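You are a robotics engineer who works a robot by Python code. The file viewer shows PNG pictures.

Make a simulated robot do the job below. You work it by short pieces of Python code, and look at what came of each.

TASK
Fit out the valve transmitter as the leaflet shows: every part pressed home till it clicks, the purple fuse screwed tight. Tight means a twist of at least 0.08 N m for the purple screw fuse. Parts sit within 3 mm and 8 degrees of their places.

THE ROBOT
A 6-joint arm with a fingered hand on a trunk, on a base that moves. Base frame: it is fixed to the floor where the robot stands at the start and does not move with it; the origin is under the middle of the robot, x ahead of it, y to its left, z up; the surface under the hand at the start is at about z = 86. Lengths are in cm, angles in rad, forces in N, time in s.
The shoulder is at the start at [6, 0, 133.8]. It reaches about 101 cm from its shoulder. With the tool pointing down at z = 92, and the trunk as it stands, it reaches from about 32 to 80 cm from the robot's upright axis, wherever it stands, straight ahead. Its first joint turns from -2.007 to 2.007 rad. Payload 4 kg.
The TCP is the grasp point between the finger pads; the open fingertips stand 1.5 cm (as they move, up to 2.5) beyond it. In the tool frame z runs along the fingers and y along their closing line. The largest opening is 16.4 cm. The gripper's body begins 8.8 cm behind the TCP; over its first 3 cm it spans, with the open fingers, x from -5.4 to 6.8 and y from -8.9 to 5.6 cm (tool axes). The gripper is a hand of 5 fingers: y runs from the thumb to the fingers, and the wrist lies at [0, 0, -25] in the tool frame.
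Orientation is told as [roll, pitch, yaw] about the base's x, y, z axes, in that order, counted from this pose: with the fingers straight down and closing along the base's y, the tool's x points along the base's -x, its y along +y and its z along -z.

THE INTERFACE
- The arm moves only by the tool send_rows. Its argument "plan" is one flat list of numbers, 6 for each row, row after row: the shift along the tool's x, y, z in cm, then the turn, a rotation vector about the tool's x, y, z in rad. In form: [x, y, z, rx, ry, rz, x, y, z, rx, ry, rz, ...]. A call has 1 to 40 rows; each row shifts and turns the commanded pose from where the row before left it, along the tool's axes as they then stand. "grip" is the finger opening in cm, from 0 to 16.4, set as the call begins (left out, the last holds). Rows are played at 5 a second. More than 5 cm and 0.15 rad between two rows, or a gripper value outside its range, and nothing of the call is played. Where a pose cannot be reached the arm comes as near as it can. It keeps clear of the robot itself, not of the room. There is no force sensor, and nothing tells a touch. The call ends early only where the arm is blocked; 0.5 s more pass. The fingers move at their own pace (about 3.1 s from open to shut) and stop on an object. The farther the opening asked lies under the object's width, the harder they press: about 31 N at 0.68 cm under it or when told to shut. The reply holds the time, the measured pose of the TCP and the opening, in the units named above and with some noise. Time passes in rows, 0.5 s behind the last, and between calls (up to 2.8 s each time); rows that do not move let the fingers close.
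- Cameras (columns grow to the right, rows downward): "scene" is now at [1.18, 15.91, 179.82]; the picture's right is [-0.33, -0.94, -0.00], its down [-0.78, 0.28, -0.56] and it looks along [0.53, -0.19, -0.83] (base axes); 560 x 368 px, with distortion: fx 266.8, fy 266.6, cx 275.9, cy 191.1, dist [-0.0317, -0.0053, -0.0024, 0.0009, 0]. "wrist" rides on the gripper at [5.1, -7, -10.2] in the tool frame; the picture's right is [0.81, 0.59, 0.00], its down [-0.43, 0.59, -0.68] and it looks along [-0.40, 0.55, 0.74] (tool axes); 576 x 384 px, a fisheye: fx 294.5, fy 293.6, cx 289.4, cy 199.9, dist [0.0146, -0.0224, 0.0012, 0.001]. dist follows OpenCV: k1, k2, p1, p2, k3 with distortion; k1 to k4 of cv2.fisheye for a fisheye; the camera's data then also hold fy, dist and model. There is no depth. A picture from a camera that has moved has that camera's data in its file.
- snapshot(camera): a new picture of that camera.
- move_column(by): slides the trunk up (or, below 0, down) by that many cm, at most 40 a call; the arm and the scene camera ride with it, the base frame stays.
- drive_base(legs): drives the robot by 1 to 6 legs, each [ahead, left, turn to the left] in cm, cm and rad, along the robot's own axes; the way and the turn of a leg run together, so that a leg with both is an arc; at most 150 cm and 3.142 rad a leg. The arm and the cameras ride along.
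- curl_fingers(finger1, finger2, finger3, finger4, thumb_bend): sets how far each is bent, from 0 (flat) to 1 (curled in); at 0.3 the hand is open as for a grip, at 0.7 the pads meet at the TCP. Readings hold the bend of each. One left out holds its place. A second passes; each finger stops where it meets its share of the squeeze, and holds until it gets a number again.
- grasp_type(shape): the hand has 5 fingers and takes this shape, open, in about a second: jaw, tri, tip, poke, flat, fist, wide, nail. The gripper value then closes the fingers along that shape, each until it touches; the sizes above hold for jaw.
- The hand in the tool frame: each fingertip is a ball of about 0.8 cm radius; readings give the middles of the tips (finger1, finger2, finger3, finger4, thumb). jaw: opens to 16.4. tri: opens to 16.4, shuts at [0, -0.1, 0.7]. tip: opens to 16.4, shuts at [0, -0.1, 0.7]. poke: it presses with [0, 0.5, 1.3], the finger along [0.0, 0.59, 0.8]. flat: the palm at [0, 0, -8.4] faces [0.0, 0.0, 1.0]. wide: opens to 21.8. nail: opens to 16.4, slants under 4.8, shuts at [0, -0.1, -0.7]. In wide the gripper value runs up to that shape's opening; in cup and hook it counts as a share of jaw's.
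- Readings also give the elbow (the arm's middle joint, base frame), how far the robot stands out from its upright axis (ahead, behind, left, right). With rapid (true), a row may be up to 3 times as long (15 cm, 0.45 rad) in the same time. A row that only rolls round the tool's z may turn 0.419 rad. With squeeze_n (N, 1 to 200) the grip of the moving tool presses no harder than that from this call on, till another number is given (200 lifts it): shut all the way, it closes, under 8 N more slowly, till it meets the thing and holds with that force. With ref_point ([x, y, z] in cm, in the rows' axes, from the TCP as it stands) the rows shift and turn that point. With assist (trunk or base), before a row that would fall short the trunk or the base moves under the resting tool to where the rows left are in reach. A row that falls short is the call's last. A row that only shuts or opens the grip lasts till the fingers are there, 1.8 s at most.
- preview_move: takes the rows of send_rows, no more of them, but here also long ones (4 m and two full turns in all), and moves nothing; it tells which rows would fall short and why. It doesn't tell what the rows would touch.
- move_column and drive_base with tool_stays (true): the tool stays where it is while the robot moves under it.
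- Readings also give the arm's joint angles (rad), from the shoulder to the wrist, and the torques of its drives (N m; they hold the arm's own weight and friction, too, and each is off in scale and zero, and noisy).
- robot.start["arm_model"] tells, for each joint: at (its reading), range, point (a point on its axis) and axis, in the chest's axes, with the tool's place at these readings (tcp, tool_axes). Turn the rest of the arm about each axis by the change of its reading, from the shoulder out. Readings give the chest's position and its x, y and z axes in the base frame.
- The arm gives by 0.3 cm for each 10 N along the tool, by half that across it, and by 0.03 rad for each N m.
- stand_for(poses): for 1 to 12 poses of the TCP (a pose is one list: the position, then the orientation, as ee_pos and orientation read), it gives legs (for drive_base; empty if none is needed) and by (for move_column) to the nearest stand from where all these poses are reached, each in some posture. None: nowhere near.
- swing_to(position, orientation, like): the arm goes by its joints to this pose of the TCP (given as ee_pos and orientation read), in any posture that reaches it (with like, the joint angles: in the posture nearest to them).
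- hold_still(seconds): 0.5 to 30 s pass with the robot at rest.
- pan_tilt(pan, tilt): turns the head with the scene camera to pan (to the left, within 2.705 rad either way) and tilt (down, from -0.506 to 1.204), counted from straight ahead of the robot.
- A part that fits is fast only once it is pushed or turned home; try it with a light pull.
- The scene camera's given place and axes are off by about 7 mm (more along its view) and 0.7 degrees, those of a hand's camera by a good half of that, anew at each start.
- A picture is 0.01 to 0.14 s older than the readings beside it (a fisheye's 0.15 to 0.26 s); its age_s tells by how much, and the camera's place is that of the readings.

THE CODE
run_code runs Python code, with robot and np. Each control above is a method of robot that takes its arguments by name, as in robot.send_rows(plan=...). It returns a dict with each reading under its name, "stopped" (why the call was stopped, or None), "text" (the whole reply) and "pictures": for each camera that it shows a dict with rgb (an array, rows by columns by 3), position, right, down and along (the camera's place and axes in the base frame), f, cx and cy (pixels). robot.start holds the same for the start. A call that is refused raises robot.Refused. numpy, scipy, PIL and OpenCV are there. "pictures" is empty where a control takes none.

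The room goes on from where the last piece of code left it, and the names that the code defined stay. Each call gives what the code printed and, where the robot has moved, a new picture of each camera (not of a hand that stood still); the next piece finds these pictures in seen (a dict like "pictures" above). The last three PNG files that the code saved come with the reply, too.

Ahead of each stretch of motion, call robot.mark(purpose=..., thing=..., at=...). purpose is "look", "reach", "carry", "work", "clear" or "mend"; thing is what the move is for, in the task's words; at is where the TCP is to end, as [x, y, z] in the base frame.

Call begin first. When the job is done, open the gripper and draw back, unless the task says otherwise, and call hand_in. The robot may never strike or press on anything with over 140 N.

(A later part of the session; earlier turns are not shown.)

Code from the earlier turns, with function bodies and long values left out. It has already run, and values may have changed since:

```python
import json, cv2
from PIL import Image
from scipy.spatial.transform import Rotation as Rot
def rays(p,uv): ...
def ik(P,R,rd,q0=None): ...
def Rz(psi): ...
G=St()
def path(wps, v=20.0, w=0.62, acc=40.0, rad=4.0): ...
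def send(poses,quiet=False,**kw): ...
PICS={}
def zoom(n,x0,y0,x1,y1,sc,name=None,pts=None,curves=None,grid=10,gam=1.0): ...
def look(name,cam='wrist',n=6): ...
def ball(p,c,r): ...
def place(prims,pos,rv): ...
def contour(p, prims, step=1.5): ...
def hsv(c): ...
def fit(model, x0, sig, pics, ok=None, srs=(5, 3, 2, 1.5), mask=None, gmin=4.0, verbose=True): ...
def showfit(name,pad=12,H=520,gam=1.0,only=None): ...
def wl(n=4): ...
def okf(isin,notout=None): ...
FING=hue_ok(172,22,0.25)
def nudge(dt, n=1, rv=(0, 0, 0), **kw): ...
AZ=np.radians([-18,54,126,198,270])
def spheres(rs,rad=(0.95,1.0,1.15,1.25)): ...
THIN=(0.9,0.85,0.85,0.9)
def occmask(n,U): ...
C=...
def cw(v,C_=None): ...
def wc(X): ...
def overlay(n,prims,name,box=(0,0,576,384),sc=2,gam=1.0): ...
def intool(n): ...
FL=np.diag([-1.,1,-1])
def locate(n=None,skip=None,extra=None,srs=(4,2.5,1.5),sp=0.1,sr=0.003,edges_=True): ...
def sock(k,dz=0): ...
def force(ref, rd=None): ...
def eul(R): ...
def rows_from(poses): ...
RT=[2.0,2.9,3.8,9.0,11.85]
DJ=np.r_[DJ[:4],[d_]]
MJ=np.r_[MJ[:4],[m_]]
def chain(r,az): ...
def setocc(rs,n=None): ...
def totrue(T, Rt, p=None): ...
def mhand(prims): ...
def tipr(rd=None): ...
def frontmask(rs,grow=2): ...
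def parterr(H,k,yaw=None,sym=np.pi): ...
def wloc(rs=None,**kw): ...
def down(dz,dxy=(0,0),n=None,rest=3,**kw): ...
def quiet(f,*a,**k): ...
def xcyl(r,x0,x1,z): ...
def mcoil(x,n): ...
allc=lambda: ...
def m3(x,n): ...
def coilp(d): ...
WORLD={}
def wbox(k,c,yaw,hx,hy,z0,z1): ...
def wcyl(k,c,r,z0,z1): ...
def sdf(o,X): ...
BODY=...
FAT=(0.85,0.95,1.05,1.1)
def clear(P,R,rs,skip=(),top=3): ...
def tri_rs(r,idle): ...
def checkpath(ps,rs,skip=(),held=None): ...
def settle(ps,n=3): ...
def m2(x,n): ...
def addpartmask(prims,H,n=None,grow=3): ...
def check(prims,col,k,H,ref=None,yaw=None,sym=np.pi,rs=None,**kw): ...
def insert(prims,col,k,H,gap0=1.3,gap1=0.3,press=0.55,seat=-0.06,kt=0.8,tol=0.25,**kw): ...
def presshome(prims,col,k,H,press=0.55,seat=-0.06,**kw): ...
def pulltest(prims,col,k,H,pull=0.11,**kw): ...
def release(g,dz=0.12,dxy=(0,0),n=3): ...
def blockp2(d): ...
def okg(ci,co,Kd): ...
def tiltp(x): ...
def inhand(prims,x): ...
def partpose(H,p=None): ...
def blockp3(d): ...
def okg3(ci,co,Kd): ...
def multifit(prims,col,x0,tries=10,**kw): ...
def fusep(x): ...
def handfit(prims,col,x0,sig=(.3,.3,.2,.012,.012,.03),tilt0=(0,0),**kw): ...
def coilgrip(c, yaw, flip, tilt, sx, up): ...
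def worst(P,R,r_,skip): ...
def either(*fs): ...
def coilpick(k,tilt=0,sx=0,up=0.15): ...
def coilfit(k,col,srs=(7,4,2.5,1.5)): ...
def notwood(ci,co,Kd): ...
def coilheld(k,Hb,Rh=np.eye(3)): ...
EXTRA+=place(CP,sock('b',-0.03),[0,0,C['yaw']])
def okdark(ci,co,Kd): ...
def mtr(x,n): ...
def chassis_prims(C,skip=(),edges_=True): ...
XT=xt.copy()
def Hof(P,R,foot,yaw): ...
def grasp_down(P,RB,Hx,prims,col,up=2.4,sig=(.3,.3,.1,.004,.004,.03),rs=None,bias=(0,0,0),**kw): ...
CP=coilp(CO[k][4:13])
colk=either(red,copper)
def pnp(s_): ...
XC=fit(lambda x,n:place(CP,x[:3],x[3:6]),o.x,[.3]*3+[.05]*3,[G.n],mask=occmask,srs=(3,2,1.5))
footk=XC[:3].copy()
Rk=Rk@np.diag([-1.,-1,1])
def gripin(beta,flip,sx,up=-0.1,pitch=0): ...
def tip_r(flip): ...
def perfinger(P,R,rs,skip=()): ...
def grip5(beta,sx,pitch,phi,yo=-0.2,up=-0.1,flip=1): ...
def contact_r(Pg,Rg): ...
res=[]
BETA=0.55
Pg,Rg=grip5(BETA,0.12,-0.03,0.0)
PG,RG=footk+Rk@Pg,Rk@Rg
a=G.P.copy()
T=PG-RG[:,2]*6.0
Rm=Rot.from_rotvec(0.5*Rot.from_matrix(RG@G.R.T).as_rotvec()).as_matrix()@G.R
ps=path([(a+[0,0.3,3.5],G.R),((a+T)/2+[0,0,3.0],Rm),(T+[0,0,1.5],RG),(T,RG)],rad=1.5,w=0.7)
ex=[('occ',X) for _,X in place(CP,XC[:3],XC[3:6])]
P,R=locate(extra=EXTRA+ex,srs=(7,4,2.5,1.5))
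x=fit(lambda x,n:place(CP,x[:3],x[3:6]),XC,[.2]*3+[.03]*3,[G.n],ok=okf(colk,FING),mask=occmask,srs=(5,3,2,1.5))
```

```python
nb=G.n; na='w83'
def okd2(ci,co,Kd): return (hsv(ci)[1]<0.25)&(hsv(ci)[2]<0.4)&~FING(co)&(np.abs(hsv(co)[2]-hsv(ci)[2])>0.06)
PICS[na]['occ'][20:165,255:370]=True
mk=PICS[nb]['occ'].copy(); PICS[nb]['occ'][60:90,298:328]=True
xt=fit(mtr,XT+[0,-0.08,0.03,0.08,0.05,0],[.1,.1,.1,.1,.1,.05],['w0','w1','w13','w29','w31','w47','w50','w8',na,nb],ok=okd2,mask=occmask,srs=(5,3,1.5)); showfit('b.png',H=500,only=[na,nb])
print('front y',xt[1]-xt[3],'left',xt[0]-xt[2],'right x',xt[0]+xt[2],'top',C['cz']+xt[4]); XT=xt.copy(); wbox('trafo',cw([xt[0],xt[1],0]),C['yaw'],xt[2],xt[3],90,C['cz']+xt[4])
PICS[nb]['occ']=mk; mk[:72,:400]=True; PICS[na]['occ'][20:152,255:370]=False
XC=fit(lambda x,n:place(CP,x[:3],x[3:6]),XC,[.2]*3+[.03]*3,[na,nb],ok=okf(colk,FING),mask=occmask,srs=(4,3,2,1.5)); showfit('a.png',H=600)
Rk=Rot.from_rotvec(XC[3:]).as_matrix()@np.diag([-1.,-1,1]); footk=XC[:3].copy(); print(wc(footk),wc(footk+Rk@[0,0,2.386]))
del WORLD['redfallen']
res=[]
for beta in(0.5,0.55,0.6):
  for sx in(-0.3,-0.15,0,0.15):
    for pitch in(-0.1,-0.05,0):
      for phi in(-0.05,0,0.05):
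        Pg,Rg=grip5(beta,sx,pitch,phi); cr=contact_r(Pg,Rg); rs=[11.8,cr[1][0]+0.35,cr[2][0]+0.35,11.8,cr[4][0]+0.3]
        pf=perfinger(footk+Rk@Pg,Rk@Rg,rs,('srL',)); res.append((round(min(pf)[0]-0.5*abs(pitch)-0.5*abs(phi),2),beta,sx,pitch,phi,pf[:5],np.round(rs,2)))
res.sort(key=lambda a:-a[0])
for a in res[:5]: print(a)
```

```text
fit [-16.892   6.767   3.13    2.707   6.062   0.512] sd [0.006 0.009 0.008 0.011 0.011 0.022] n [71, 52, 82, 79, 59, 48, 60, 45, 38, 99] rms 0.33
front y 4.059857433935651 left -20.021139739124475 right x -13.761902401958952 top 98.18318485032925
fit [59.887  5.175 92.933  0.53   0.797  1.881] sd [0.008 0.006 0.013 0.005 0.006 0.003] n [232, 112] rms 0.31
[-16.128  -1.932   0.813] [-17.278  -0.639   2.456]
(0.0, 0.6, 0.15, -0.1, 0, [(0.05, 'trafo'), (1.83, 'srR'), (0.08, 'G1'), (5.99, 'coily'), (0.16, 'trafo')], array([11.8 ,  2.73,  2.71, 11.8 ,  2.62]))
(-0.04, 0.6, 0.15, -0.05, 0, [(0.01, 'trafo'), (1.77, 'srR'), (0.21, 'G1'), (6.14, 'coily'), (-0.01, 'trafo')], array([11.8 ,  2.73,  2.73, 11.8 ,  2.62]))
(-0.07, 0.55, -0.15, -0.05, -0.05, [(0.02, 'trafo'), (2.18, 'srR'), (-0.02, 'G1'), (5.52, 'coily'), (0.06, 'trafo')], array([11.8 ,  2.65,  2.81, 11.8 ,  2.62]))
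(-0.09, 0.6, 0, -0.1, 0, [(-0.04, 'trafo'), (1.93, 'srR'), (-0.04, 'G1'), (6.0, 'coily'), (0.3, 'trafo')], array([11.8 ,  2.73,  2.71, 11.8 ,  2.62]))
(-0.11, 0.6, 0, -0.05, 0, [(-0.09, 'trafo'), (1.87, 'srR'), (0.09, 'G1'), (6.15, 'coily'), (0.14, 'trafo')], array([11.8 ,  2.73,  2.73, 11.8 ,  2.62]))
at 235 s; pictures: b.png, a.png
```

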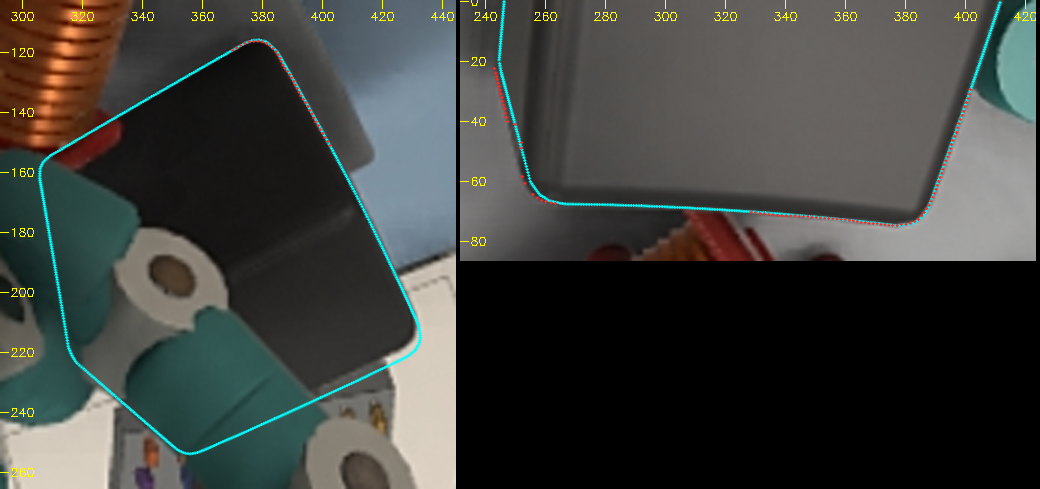

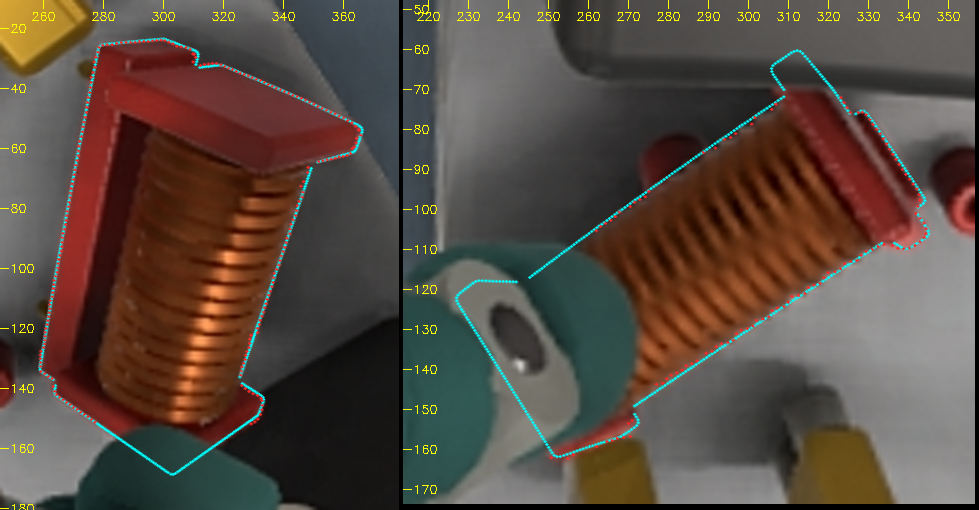

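```python
BETA=0.58; Pg,Rg=grip5(BETA,0.15,-0.07,0.0); PG,RG=footk+Rk@Pg,Rk@Rg; print(ik(PG,RG,G.r)); RS5=[11.85,2.79,2.79,11.85,2.77]
dirn=RG[:,2]*0.5+np.array([0,0,-0.5]); dirn/=np.linalg.norm(dirn)
for h in(0,0.5,1,2,3,4): print(h,perfinger(PG-dirn*h,RG,RS5,('srL',))[:5])
Pc,Rc=totrue(PG-dirn*2.2,RG)
send(settle(path([(Pc,Rc)],v=6,acc=15),3),quiet=True)
p=wl(); setocc(tipr()); ex=[('occ',X) for _,X in place(CP,XC[:3],XC[3:6])]
P,R=locate(extra=EXTRA+ex,srs=(7,4,2.5,1.5)); print(P-(PG-dirn*2.2),Rot.from_matrix(R@RG.T).as_rotvec(),G.r['joint angles']); overlay(G.n,G.vis+place(CP,XC[:3],XC[3:6]),'b.png')
```

```text
(array([-0.374,  0.816, -0.   ,  1.917, -0.243,  0.613,  2.947]), np.float64(2.723977497741796e-14))
0 [(-0.05, 'trafo'), (1.8, 'srR'), (0.16, 'G1'), (6.04, 'coily'), (0.05, 'trafo')]
0.5 [(0.18, 'trafo'), (2.19, 'srR'), (0.43, 'G1'), (6.24, 'coily'), (0.07, 'trafo')]
1 [(0.38, 'trafo'), (2.61, 'srR'), (0.7, 'G1'), (6.47, 'coily'), (0.08, 'trafo')]
2 [(0.78, 'trafo'), (3.5, 'srR'), (1.25, 'G1'), (7.0, 'coily'), (0.11, 'trafo')]
3 [(1.23, 'trafo'), (3.87, 'G2'), (1.81, 'G1'), (7.61, 'coily'), (0.29, 'trafo')]
4 [(1.75, 'trafo'), (4.22, 'trafo'), (2.5, 'G1'), (8.3, 'coily'), (0.69, 'trafo')]
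fit [ 0.021  0.166 -0.249 -0.009 -0.002  0.002] sd [0.008 0.008 0.007 0.001 0.    0.   ] n [773] rms 0.39
[ 0.043 -0.116 -0.16 ] [-0.    -0.    -0.001] [-0.372, 0.761, 0.0, 1.932, -0.218, 0.649, 2.922]
at 237 s; pictures: scene, wrist, b.png
```

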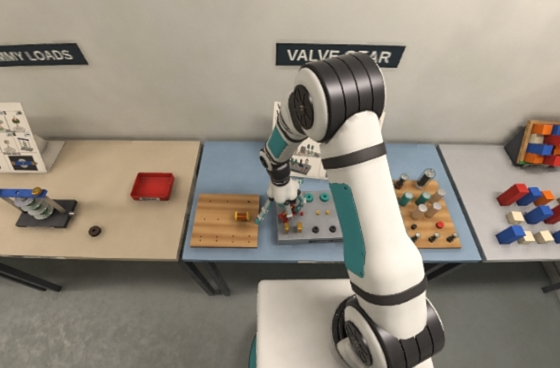

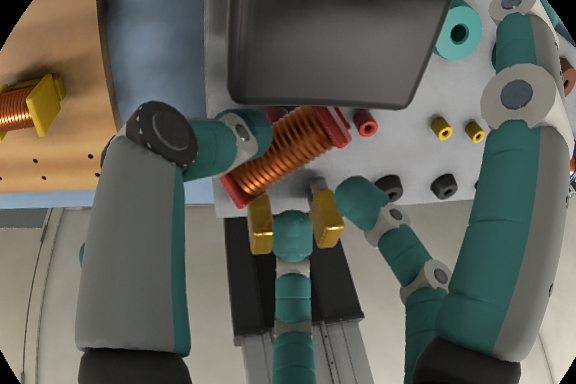

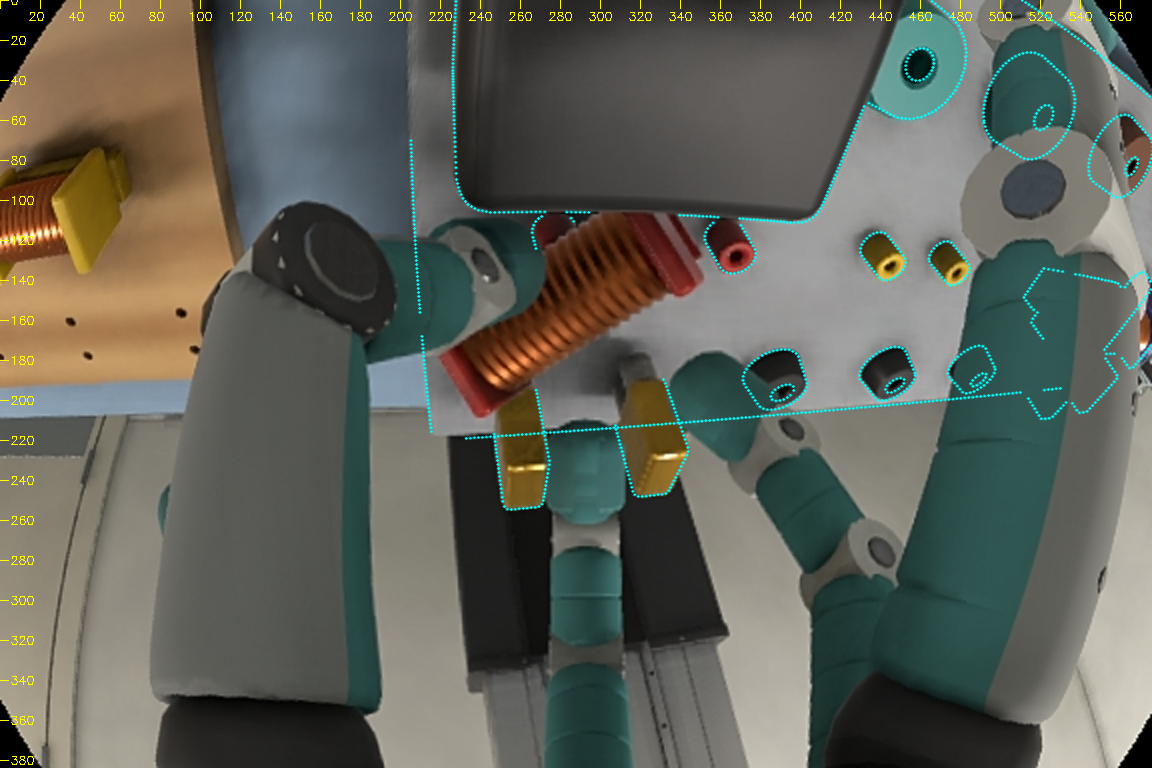

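```python
ref=G.r; Pc,Rc=totrue(PG,RG)
send(settle(path([(Pc,Rc)],v=3,acc=10),3),quiet=True)
p=wl(); setocc(tipr()); P,R=locate(extra=EXTRA+ex,srs=(7,4,2.5,1.5)); print(P-PG,force(ref),G.r['fingertips'],G.r['joint angles'])
def Hfull(P,R,foot,Rp):
    M=R.T@Rp@FL.T; z=M[:,2]; tv=np.cross([0,0,1],z); tv*=np.arccos(np.clip(z[2],-1,1))/max(np.linalg.norm(tv),1e-9)
    Q=Rot.from_rotvec(tv).as_matrix().T@M; return np.r_[R.T@(np.array(foot[:3])-P),tv[:2],np.arctan2(Q[1,0],Q[0,0])]
Hx=Hfull(P,R,footk,Rk); q=intool(G.n); q['occ']=frontmask(tipr()); q['occ'][:128]=True
H=fit(mhand(CP),Hx,[.1,.1,.1,.03,.02,.02],[q],ok=okf(colk),mask=occmask,srs=(3,2,1.5)); showfit('a.png',H=600)
print(Hx,'axis in tool',H[:3]+tiltp(H)@FL@[0,0,2.386])
```

```text
fit [-0.03   0.141 -0.16  -0.005 -0.002  0.005] sd [0.007 0.007 0.005 0.001 0.001 0.   ] n [631] rms 0.37
[-0.002  0.013  0.103] [-0.587  1.481 -1.534] [[11.07, -3.4, -0.81], [1.69, 2.23, 0.6], [-1.59, 2.28, 0.58], [-11.24, -3.48, -0.94], [-0.04, -2.77, 0.54]] [-0.372, 0.805, 0.0, 1.922, -0.23, 0.614, 2.939]
fit [-0.327  1.162  2.798 -0.558 -0.043  3.116] sd [0.014 0.016 0.015 0.005 0.005 0.003] n [158] rms 0.31
[-0.279  1.102  2.677 -0.586 -0.06   3.117] axis in tool [-0.23  -0.1    0.776]
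at 239 s; pictures: scene, wrist, a.png
```

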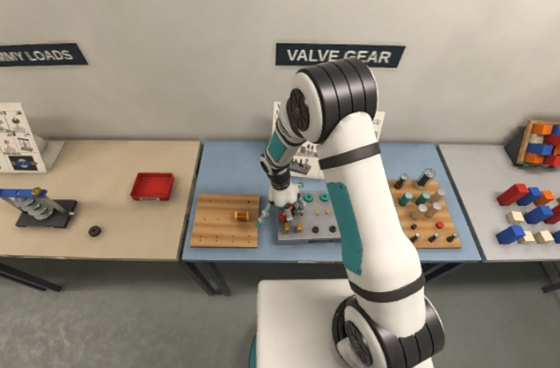

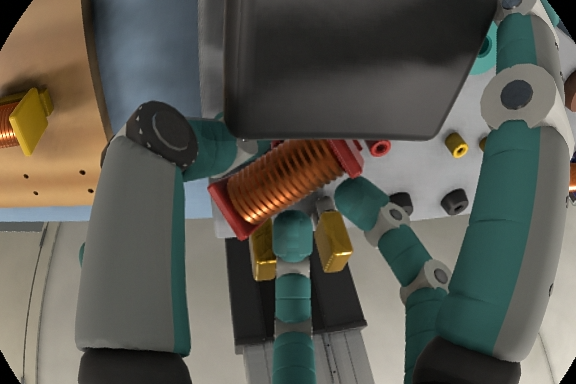

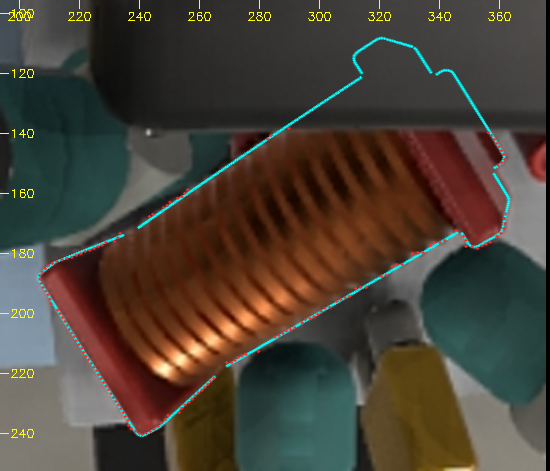

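```python
nudge([0,0.07,0.24],1)
r=robot.curl_fingers(finger1=0,finger4=0,finger2=0.72,finger3=0.72,thumb_bend=0.72); G.r=r; print(r['fingertips'],r['bend'],r['grip_width'],force(ref))
p=wl(); setocc(tipr()); q=intool(G.n); q['occ']=frontmask(tipr()); q['occ'][:140]=True
H=fit(mhand(CP),H+[0,-0.07,-0.24,0,0,0],[.2,.2,.2,.05,.03,.03],[q],ok=okf(colk),mask=occmask,srs=(5,3,2,1.5)); showfit('a.png',H=600)
print('axis in tool',H[:3]+tiltp(H)@FL@[0,0,2.386])
```

```text
[[10.9, -3.42, -0.63], [1.47, 2.17, 1.23], [-1.48, 2.07, 1.17], [-11.05, -3.69, -1.09], [0.05, -1.72, 1.15]] [0.1, 0.6, 0.6, 0.0, 0.7] 9.64 [-0.96  -0.57  -8.443]
fit [-0.38   1.426  2.83  -0.547 -0.053  3.128] sd [0.014 0.021 0.017 0.007 0.005 0.003] n [126] rms 0.32
axis in tool [-0.26   0.185  0.796]
at 241 s; pictures: scene, wrist, a.png
```

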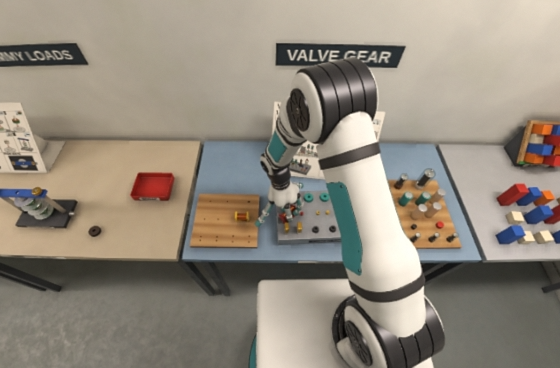

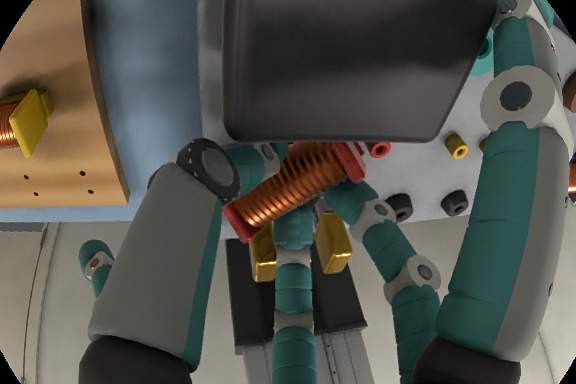

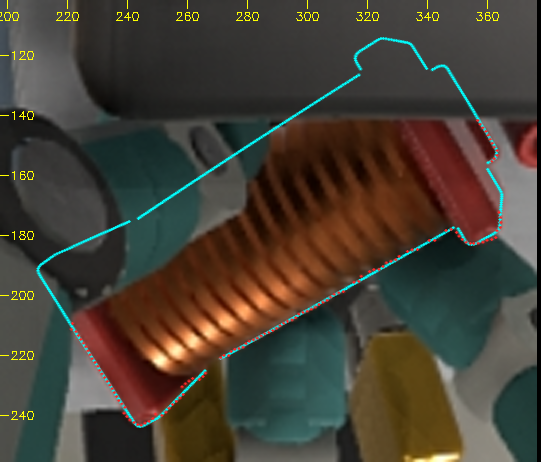

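```python
HR=coilheld('r',H[:3],tiltp(H))
a=G.P.copy(); ps=path([(a-dirn*1.0,G.R),(a-dirn*1.0+[0,0,4.5],G.R)],v=4,acc=10,rad=0.5)
offv=PICS[nb]['P']-PICS[nb]['cmd'][0]
print(checkpath(ps[4:],RS5,('srL','chassis'),held=HR))
send(settle(ps,2),quiet=True); print(G.r['fingertips'],G.r['bend'])
p=wl(); setocc(np.maximum(tipr(),2.0)); q=intool(G.n); q['occ']=frontmask([11.8,2.5,2.5,11.8,1.5],6)
H2=fit(mhand(CP),H,[.3,.3,.3,.1,.05,.05],[q],ok=okf(colk),mask=occmask,srs=(7,5,3,2,1.5)); showfit('a.png',H=600)
print('axis in tool',H2[:3]+tiltp(H2)@FL@[0,0,2.386])
```

```text
(-0.09, 'trafo', 4, 0)
[[10.76, -3.36, -0.63], [1.4, 2.78, 1.37], [-1.46, 2.85, 1.4], [-11.49, -3.74, -1.29], [-0.04, -0.67, 0.43]] [0.09, 0.56, 0.56, 0.0, 0.69]
fit [-0.388  1.477  2.964 -0.414 -0.068  3.127] sd [0.01  0.051 0.023 0.026 0.005 0.015] n [80] rms 0.43
axis in tool [-0.231  0.518  0.785]
at 243 s; pictures: scene, wrist, a.png
```

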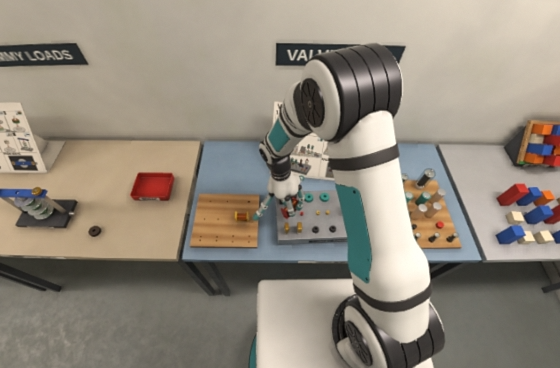

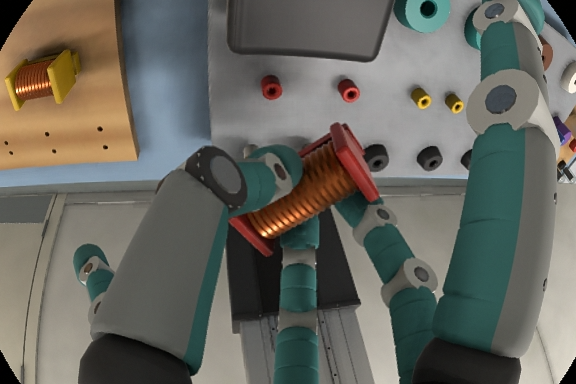

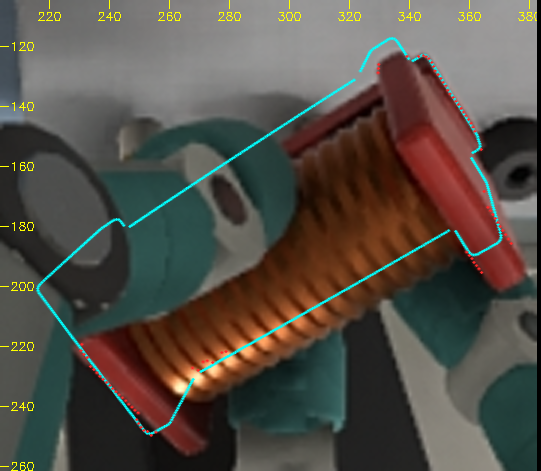

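```python
print(G.n, G.P, eul(G.R) if callable(eul) else None)
```

```text
w88 [ 61.541   5.735 100.567] [0.231 0.039 2.008]
at 243 s; pictures: none, as the robot has not moved
```

```python
p=wl(6); ps_=look('s_r','scene',6)
Image.fromarray(cv2.resize(p['rgb'],None,fx=2.4,fy=2.4,interpolation=cv2.INTER_CUBIC)).save('a.png')
Image.fromarray(cv2.resize(ps_['rgb'],None,fx=2.4,fy=2.4,interpolation=cv2.INTER_CUBIC)).save('b.png')
print({k:v for k,v in G.r.items() if k not in('pictures','text')})
```

```text
{'stopped': None, 'clock': 242.9, 'ee_pos': [61.19, 5.93, 100.62], 'orientation': [0.23, 0.044, 2.015], 'grip_width': 9.72, 'shape': 'fingers', 'bend': [0.09, 0.56, 0.56, 0.0, 0.69], 'fingertips': [[10.76, -3.36, -0.63], [1.4, 2.78, 1.37], [-1.46, 2.85, 1.4], [-11.49, -3.74, -1.29], [-0.04, -0.67, 0.43]], 'joint angles': [-0.374, 0.679, 0.0, 1.963, -0.204, 0.7, 2.906], 'joint torques': [-1.44, -18.57, -0.25, -6.41, -0.01, 0.1, -0.32], 'elbow': [42.95, 8.42, 158.73], "joints allow a turn about the tool's z of": [0.0, -5.934], 'trunk travel left (down, up)': [-86.6, 12.4], 'robot x, y, heading': [12.46, 9.57, -0.34], 'stands out': [60.6, 34.4, 31.7, 30.8], 'chest position': [12.49, 9.71, 133.79], 'chest axes': [[0.9425, -0.3341, -0.0015], [0.3341, 0.9425, -0.0016], [0.002, 0.0009, 1.0]], 'head pan, tilt': [0.002, 1.002]}
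at 243 s; pictures: a.png, b.png
```

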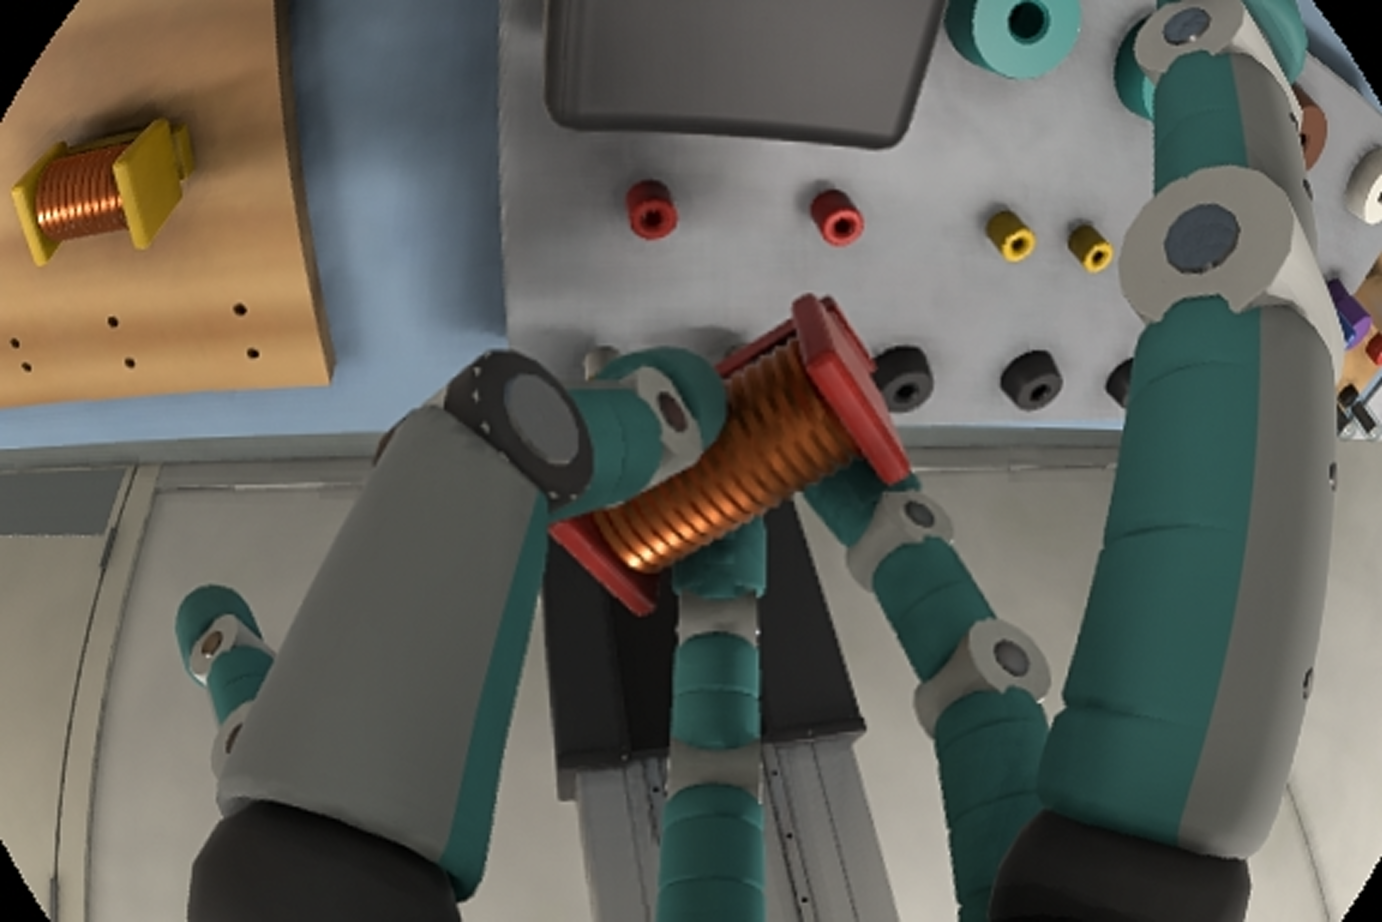

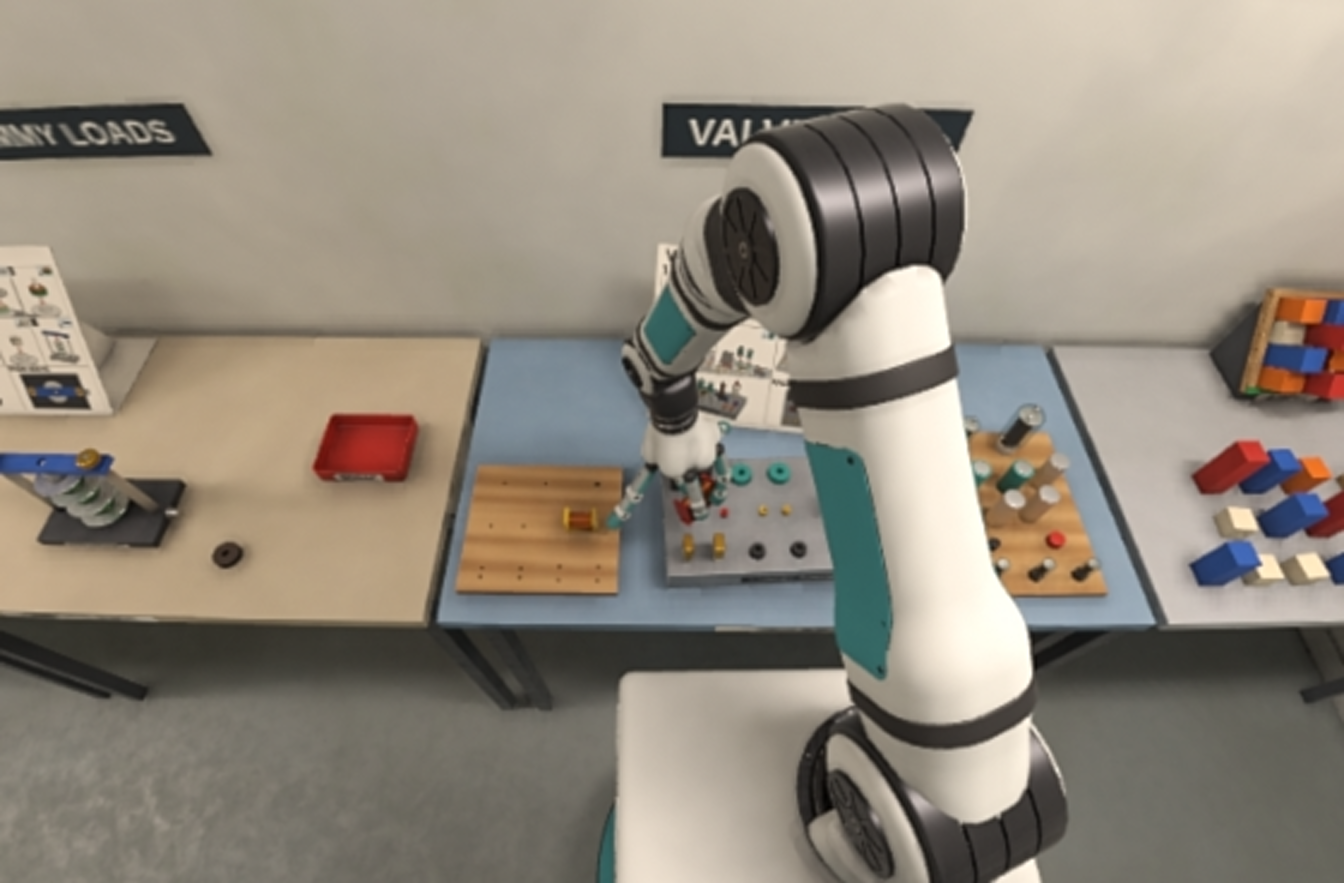

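```python
setocc(tipr())
q=intool(G.n); q['occ']=frontmask(tipr())
res=[]
for roll in np.arange(-0.7,0.71,0.1):
  for yz in [(1.0,0.9),(1.0,0.5),(1.2,0.7)]:
    Rm=tiltp([0,0,0,roll,-0.04,3.13])@FL
    foot=np.array([-0.4,yz[0],yz[1]])-Rm@np.array([0,0,2.386])
    x0=np.r_[foot,roll,-0.04,3.13]
    h=quiet(handfit,CP,colk,x0,sig=(.4,.4,.4,.15,.08,.08),tilt0=None,srs=(7,4,2.5,1.5))
    n,Tg=G.fit[0]; S,U,Nn,Kd=contour(n,G.model[0](h,n),0.3)
    d=np.min(np.linalg.norm(Tg[:,None]-U[None],axis=2),1); sc=np.exp(-(d/0.5)**2).sum()
    res.append((sc,roll,h,G.fit,G.model))
res.sort(key=lambda a:-a[0])
for r_ in res[:8]: print(round(r_[0],1),round(r_[1],2),r_[2].round(3), (r_[2][:3]+tiltp(r_[2])@FL@[0,0,2.386]).round(2))
H=res[0][2]; G.fit,G.model=res[0][3:]; showfit('a.png',H=800,gam=0.7)
zoom(G.n,215,110,395,270,6,'b.png',gam=0.7)
```

```text
127.3 -0.3 [-0.387  1.419  3.018 -0.158 -0.058  3.13 ] [-0.25  1.04  0.67]
127.2 0.3 [-0.387  1.415  3.018 -0.156 -0.058  3.131] [-0.25  1.04  0.67]
127.1 -0.3 [-0.387  1.419  3.018 -0.158 -0.058  3.13 ] [-0.25  1.04  0.67]
127.0 -0.0 [-0.387  1.418  3.019 -0.157 -0.058  3.13 ] [-0.25  1.04  0.67]
127.0 -0.0 [-0.387  1.417  3.018 -0.157 -0.058  3.13 ] [-0.25  1.04  0.67]
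126.9 0.1 [-0.387  1.417  3.018 -0.157 -0.058  3.13 ] [-0.25  1.04  0.67]
126.8 -0.1 [-0.387  1.418  3.019 -0.158 -0.058  3.13 ] [-0.25  1.04  0.67]
126.7 -0.0 [-0.387  1.418  3.019 -0.157 -0.058  3.13 ] [-0.25  1.04  0.67]
at 243 s; pictures: a.png, b.png
```

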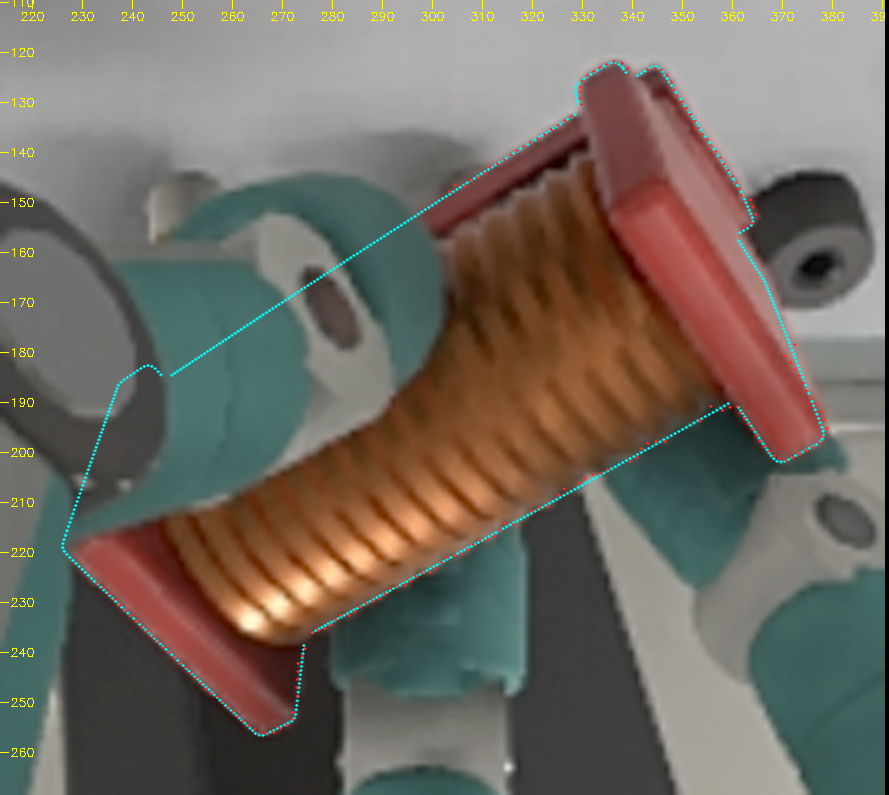

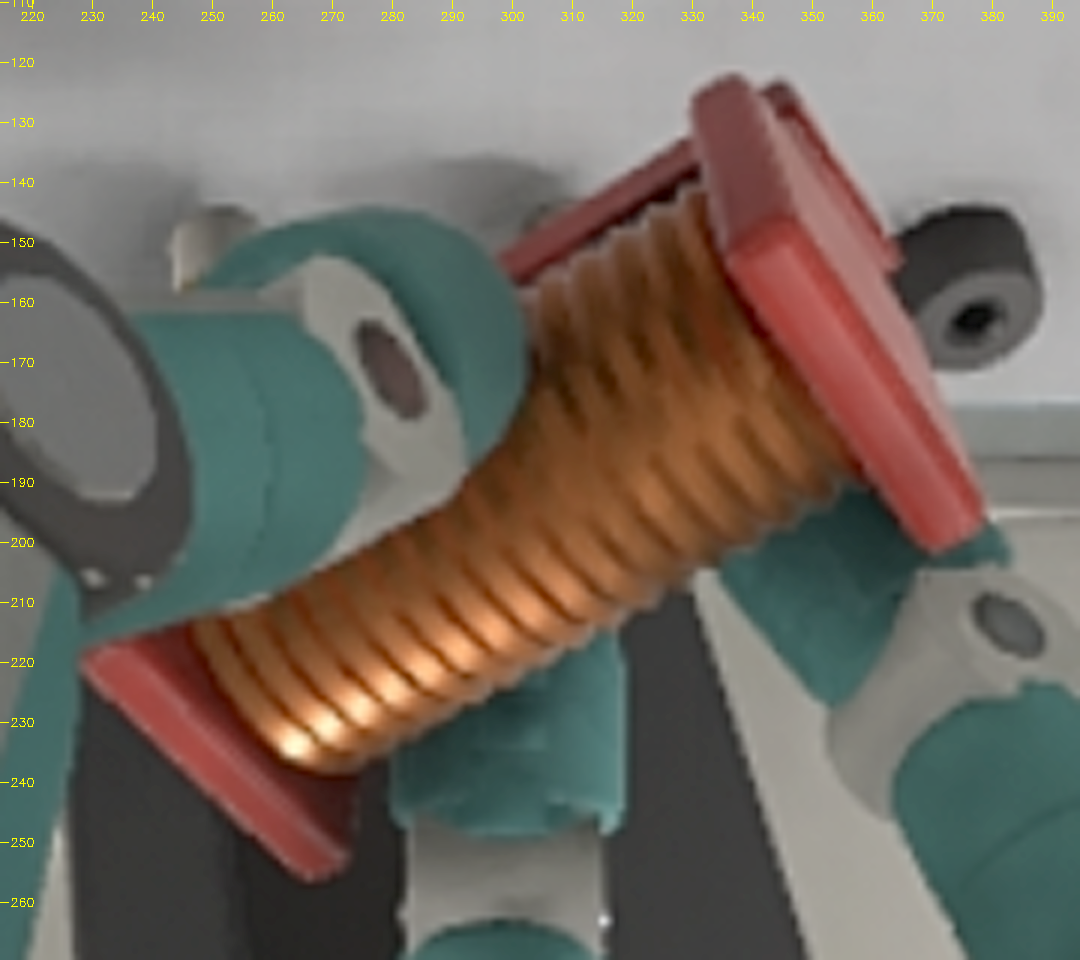

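```python
print(FAT,THIN,AZ,BODY.round(1))
print(WORLD['trafo'],WORLD['G2'],WORLD['G1'])
rs=tipr(); print(rs)
def toolfor(H,foot,yaw):
    Rp=Rot.from_rotvec([0,0,yaw]).as_matrix(); R=Rp@(tiltp(H)@FL).T; return np.array(foot)-R@H[:3],R
for fl in(0,1):
    P,R=toolfor(H,sock('r',-0.06),C['yaw']+np.pi*fl)
    print(fl,wc(P).round(2),eul(R).round(3),'tool z in chassis',(R[:,2]@Rot.from_rotvec([0,0,C['yaw']]).as_matrix()).round(3))
    print(perfinger(P,R,rs,('srL','srR')))
    print(' open',perfinger(P,R,rs+[0,.5,.5,0,.5],('srL','srR')))
    print(' tips',wc(np.array(G.r['fingertips'])@R.T+P).round(2))
    print(' ik',ik(P,R,G.r,q0=[-0.37,0.7,0,1.9,0,0.6,-2.6 if abs(eul(R)[2]-1.26)<0.5 else 0.3]))
```

```text
(0.85, 0.95, 1.05, 1.1) (0.9, 0.85, 0.85, 0.9) [-0.314  0.942  2.199  3.456  4.712] [[  3.6   0.  -10.6   2.2   5. ]
 [  3.6   0.  -13.    2.2   5. ]
 [  3.1   1.8 -10.6   2.2   5. ]
 [  3.1   1.8 -13.    2.2   5. ]
 [  1.8   3.1 -10.6   2.2   5. ]
 [  1.8   3.1 -13.    2.2   5. ]
 [  0.    3.6 -10.6   2.2   5. ]
 [  0.    3.6 -13.    2.2   5. ]
 [ -1.8   3.1 -10.6   2.2   5. ]
 [ -1.8   3.1 -13.    2.2   5. ]
 [ -3.1   1.8 -10.6   2.2   5. ]
 [ -3.1   1.8 -13.    2.2   5. ]
 [ -3.6   0.  -10.6   2.2   5. ]
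 [ -3.6   0.  -13.    2.2   5. ]
 [ -3.1  -1.8 -10.6   2.2   5. ]
 [ -3.1  -1.8 -13.    2.2   5. ]
 [ -1.8  -3.1 -10.6   2.2   5. ]
 [ -1.8  -3.1 -13.    2.2   5. ]
 [ -0.   -3.6 -10.6   2.2   5. ]
 [ -0.   -3.6 -13.    2.2   5. ]
 [  1.8  -3.1 -10.6   2.2   5. ]
 [  1.8  -3.1 -13.    2.2   5. ]
 [  3.1  -1.8 -10.6   2.2   5. ]
 [  3.1  -1.8 -13.    2.2   5. ]
 [  0.    0.  -10.6   2.2   5. ]
 [  5.2  -7.1 -10.6   1.6   6. ]
 [  4.6  -6.3 -12.1   1.6   6. ]
 [  3.8  -5.3 -13.6   1.6   6. ]]
('box', array([68.406,  3.257]), np.float64(-1.8796799408122737), np.float64(3.1296186685827623), np.float64(2.707068784671909), 90, np.float64(98.18318485032925)) ('box', array([54.543,  4.298]), np.float64(-1.880312285036923), 0.64, 1.36, 93, 96.45) ('box', array([55.843,  8.481]), np.float64(-1.8796799408122737), 0.66, 1.38, 93, 96.45)
[11.272  3.113  3.202 12.083  0.671]
0 [-14.36   0.67   4.36] [-0.158  0.057  1.246] tool z in chassis [ 0.059  0.157 -0.986]
[(4.29, 'st2'), (1.68, 'G2'), (1.17, 'G1'), (3.58, 'trafo'), (-0.01, 'trafo'), (7.14, 'trafo'), (9.33, 'trafo')]
 open [(4.29, 'st2'), (1.49, 'G2'), (0.68, 'G1'), (3.58, 'trafo'), (-0.38, 'trafo'), (7.14, 'trafo'), (9.33, 'trafo')]
 tips [[ -3.63   3.71   6.13]
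 [-12.9   -1.89   2.65]
 [-15.75  -1.9    2.45]
 [-25.88   4.34   5.56]
 [-14.37   1.4    4.04]]
 ik (array([-0.279,  0.68 ,  0.   ,  2.171, -0.561,  0.178, -2.335]), np.float64(1.254996107036277e-12))
1 [-14.79  -1.18   4.36] [-0.158  0.057 -1.896] tool z in chassis [-0.059 -0.157 -0.986]
[(6.02, 'G1'), (-0.19, 'trafo'), (1.3, 'trafo'), (3.58, 'sk2'), (1.57, 'G2'), (5.98, 'trafo'), (10.32, 'G1')]
 open [(6.02, 'G1'), (-0.67, 'trafo'), (1.37, 'trafo'), (3.58, 'sk2'), (1.27, 'G2'), (5.98, 'trafo'), (10.32, 'G1')]
 tips [[-25.52  -4.22   6.13]
 [-16.25   1.38   2.65]
 [-13.4    1.39   2.45]
 [ -3.27  -4.85   5.56]
 [-14.78  -1.91   4.04]]
 ik (array([-0.194,  0.747,  0.   ,  2.002,  0.166,  0.543,  0.025]), np.float64(1.0680588476053743e-12))
at 243 s; pictures: none, as the robot has not moved
```

```python
print(RT,DJ,MJ)
q=intool(G.n)
def onplane(q,uv,n,d):
    r=rays(q,[uv])[0]; o=np.array(q['position']); return o+r*(d-o@n)/(r@n)
zoom(G.n,80,120,330,384,4,'a.png',gam=0.8,curves=[ball(q,s_[:3],s_[3]) for s_ in spheres(tipr(),FAT) if s_[4]==4][::3])
zoom(G.n,270,170,470,384,5,'b.png',gam=0.8,curves=[ball(q,s_[:3],s_[3]) for s_ in spheres(tipr(),FAT) if s_[4] in(1,2)][::3])
for hw in(0.8,0.95,1.1):
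    print(hw,[onplane(q,uv,np.array([1.,0,0]),hw).round(2) for uv in[(280,170.5),(225.5,175)]])
print(chain(0.67,AZ[4]).round(2)); print(chain(3.11,AZ[1]).round(2))
```

```text
[2.0, 2.9, 3.8, 9.0, 11.85] [[ 3.601 -1.313]
 [ 4.316 -1.238]
 [ 5.606 -1.381]
 [ 8.582 -1.933]
 [10.348 -3.434]] [[ 5.081 -4.309]
 [ 5.733 -4.355]
 [ 6.527 -4.63 ]
 [ 7.443 -5.133]
 [ 8.219 -5.949]]
0.8 [array([ 0.8 , -1.87, -1.59]), array([ 0.8 , -4.08, -4.07])]
0.95 [array([ 0.95, -2.06, -1.9 ]), array([ 0.95, -4.18, -4.29])]
1.1 [array([ 1.1 , -2.25, -2.21]), array([ 1.1 , -4.29, -4.51])]
[[-0.   -0.67  0.7 ]
 [-0.   -2.54 -1.42]
 [-0.   -4.12 -4.24]
 [-0.   -4.9  -9.  ]]
[[ 1.83  2.52  0.7 ]
 [ 2.71  3.74 -1.27]
 [ 3.48  4.79 -4.42]
 [ 2.88  3.96 -9.  ]]
at 243 s; pictures: a.png, b.png
```

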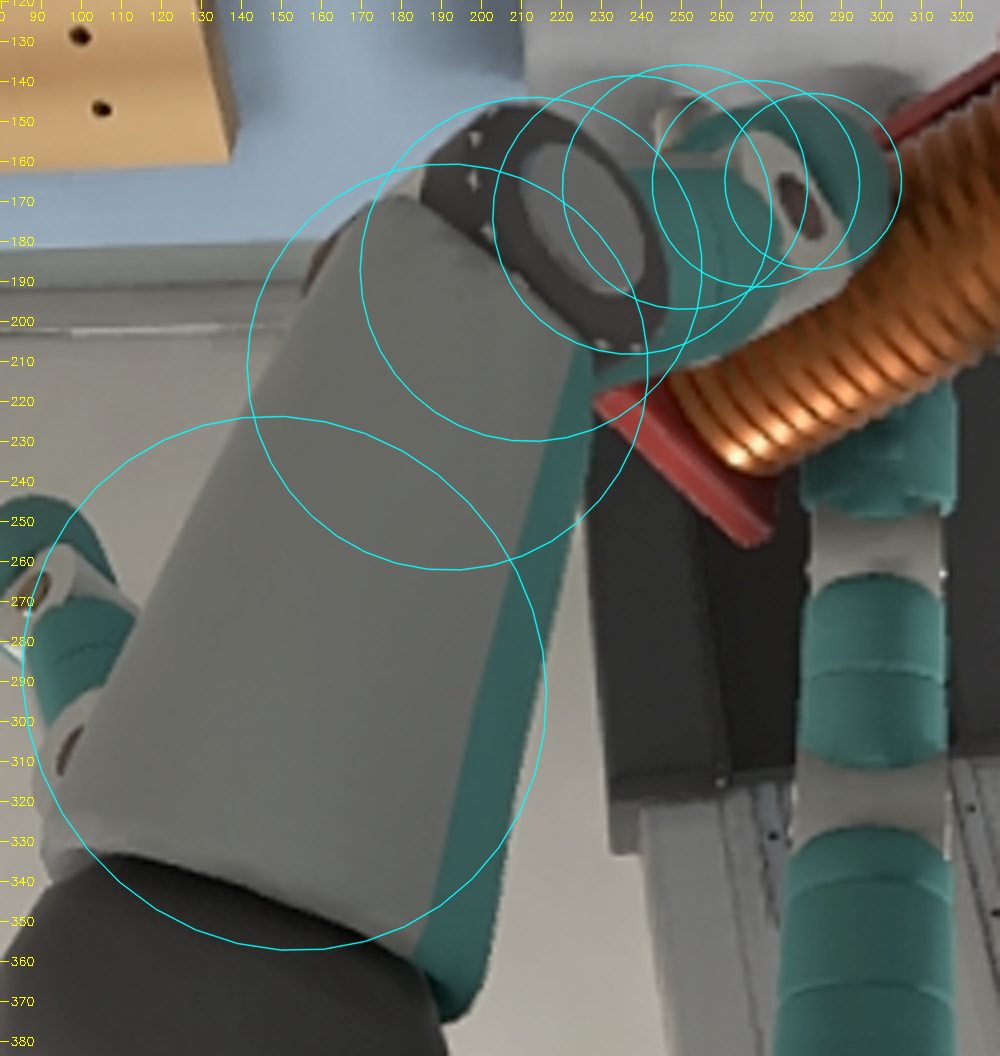

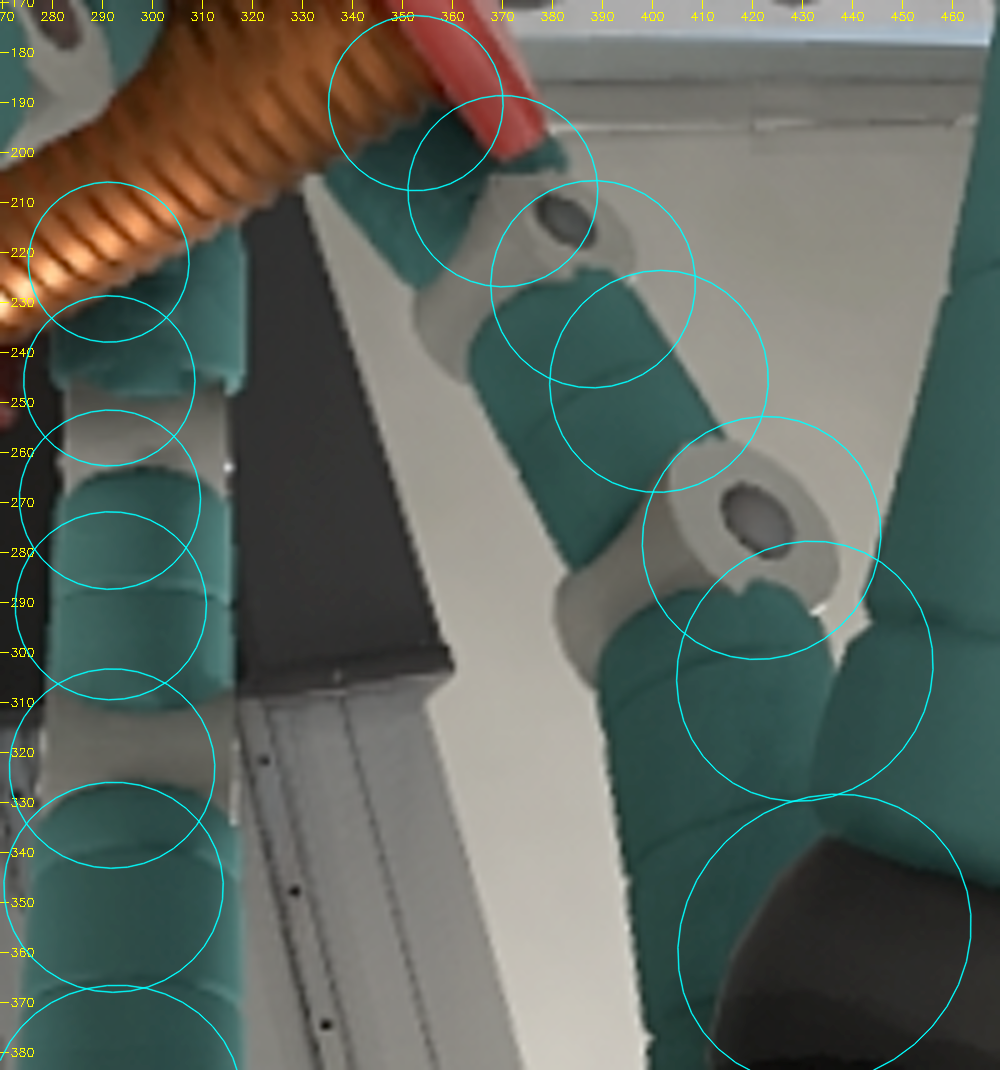

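```python
tn=np.array([-np.sin(AZ[1]),np.cos(AZ[1]),0]); rn=np.array([np.cos(AZ[1]),np.sin(AZ[1]),0])
for hw in(0.75,0.85,0.95):
    J=[onplane(q,uv,tn,o-hw)+tn*hw for uv,o in[((383,214),0.42),((421,274),0.3)]]
    tip=np.array(G.r['fingertips'][1]); base=np.r_[4.9*rn[:2],-9]
    print(hw,np.round(J,2),'links',np.linalg.norm(tip-J[0]).round(2),np.linalg.norm(J[0]-J[1]).round(2),np.linalg.norm(J[1]-base).round(2))
c=chain(3.1,AZ[1]); print(np.linalg.norm(np.diff(c,axis=0),axis=1))
hw=0.85; J=[onplane(q,uv,tn,o-hw)+tn*hw for uv,o in[((383,214),0.42),((421,274),0.3)]]
F2=np.array([tip,J[0],J[1],base]); F3=F2*[-1,1,1]; TB=np.array([G.r['fingertips'][4],[0,-2.06,-1.9],[0,-4.18,-4.29],[0,-4.9,-9]])
def chsp(c,rad): return np.array([np.r_[c[k]*(1-t)+c[k+1]*t,rad[k]*(1-t)+rad[k+1]*t] for k in range(3) for t in np.linspace(0,1,12)])
def cl(sp,P,R,skip=()):
    X=sp[:,:3]@R.T+P; return min((round(float((sdf(o,X)-sp[:,3]).min()),2),k) for k,o in WORLD.items() if k not in skip)
for fl in(0,1):
    P,R=toolfor(H,sock('r',-0.06),C['yaw']+np.pi*fl)
    print(fl,cl(chsp(F2,FAT),P,R),cl(chsp(F3,FAT),P,R),cl(chsp(TB,np.array(FAT)*1.15),P,R))
```

```text
0.75 [[ 2.15  3.67 -0.9 ]
 [ 2.83  4.4  -4.09]] links 2.55 3.34 4.93
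0.85 [[ 2.09  3.6  -1.02]
 [ 2.77  4.32 -4.16]] links 2.62 3.3 4.85
0.95 [[ 2.04  3.52 -1.14]
 [ 2.7   4.23 -4.24]] links 2.69 3.25 4.77
[2.478 3.407 4.694]
0 (1.1, 'srR') (1.26, 'srL') (0.55, 'trafo')
1 (-0.03, 'trafo') (0.85, 'trafo') (2.11, 'G2')
at 243 s; pictures: none, as the robot has not moved
```

```python
Hr=H.copy()
Pf,Rf=toolfor(H,sock('r',-0.06),C['yaw'])
# frame with the same z axis as Rf, nearest to the present one
z0,z1=G.R[:,2],Rf[:,2]; ax=np.cross(z0,z1); Rm=Rot.from_rotvec(ax/np.linalg.norm(ax)*np.arccos(z0@z1)).as_matrix()@G.R
ang=Rot.from_matrix(Rm.T@Rf).as_rotvec(); print(ang)
tot=ang[2]-2*np.pi if ang[2]>0 else ang[2]
Pu=np.r_[Pf[:2]+[-0.6,0.2],104.3]
ps1=path([(G.P+[0,0,2.5],G.R),(Pu,Rm)],v=10,w=0.6,acc=25,rad=1.5)
wts=np.r_[0.25,0.55,0.85,np.ones(13),0.85,0.55,0.25]; a=np.cumsum(wts)/wts.sum()*tot; print(tot,tot/wts.sum())
ps2=[(Pu,Rm@Rot.from_rotvec([0,0,x]).as_matrix()) for x in a]
ps3=path.__call__ if False else None
held=coilheld('r',H[:3],tiltp(H))
print(len(ps1),len(ps2),checkpath(ps1+ps2,tipr(),(),held))
print(robot.preview_move(plan=rows_from(ps1+ps2+[(Pf+[0,0,3],Rf),(Pf,Rf)]))['text'])
```

```text
[-0.     0.     0.772]
-5.511163603783 -0.3381081965511043
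6 19 (1.22, 'G1', 'part', 0)
every row is in reach
fingertips at the last pose, as now bent (base frame): [[61.5, -8.4, 98.4], [58.9, 2.2, 94.8], [59.8, 4.9, 94.7], [68.7, 12.7, 97.8], [62.5, 2.5, 96.2]]
at 243 s; pictures: scene, wrist
```

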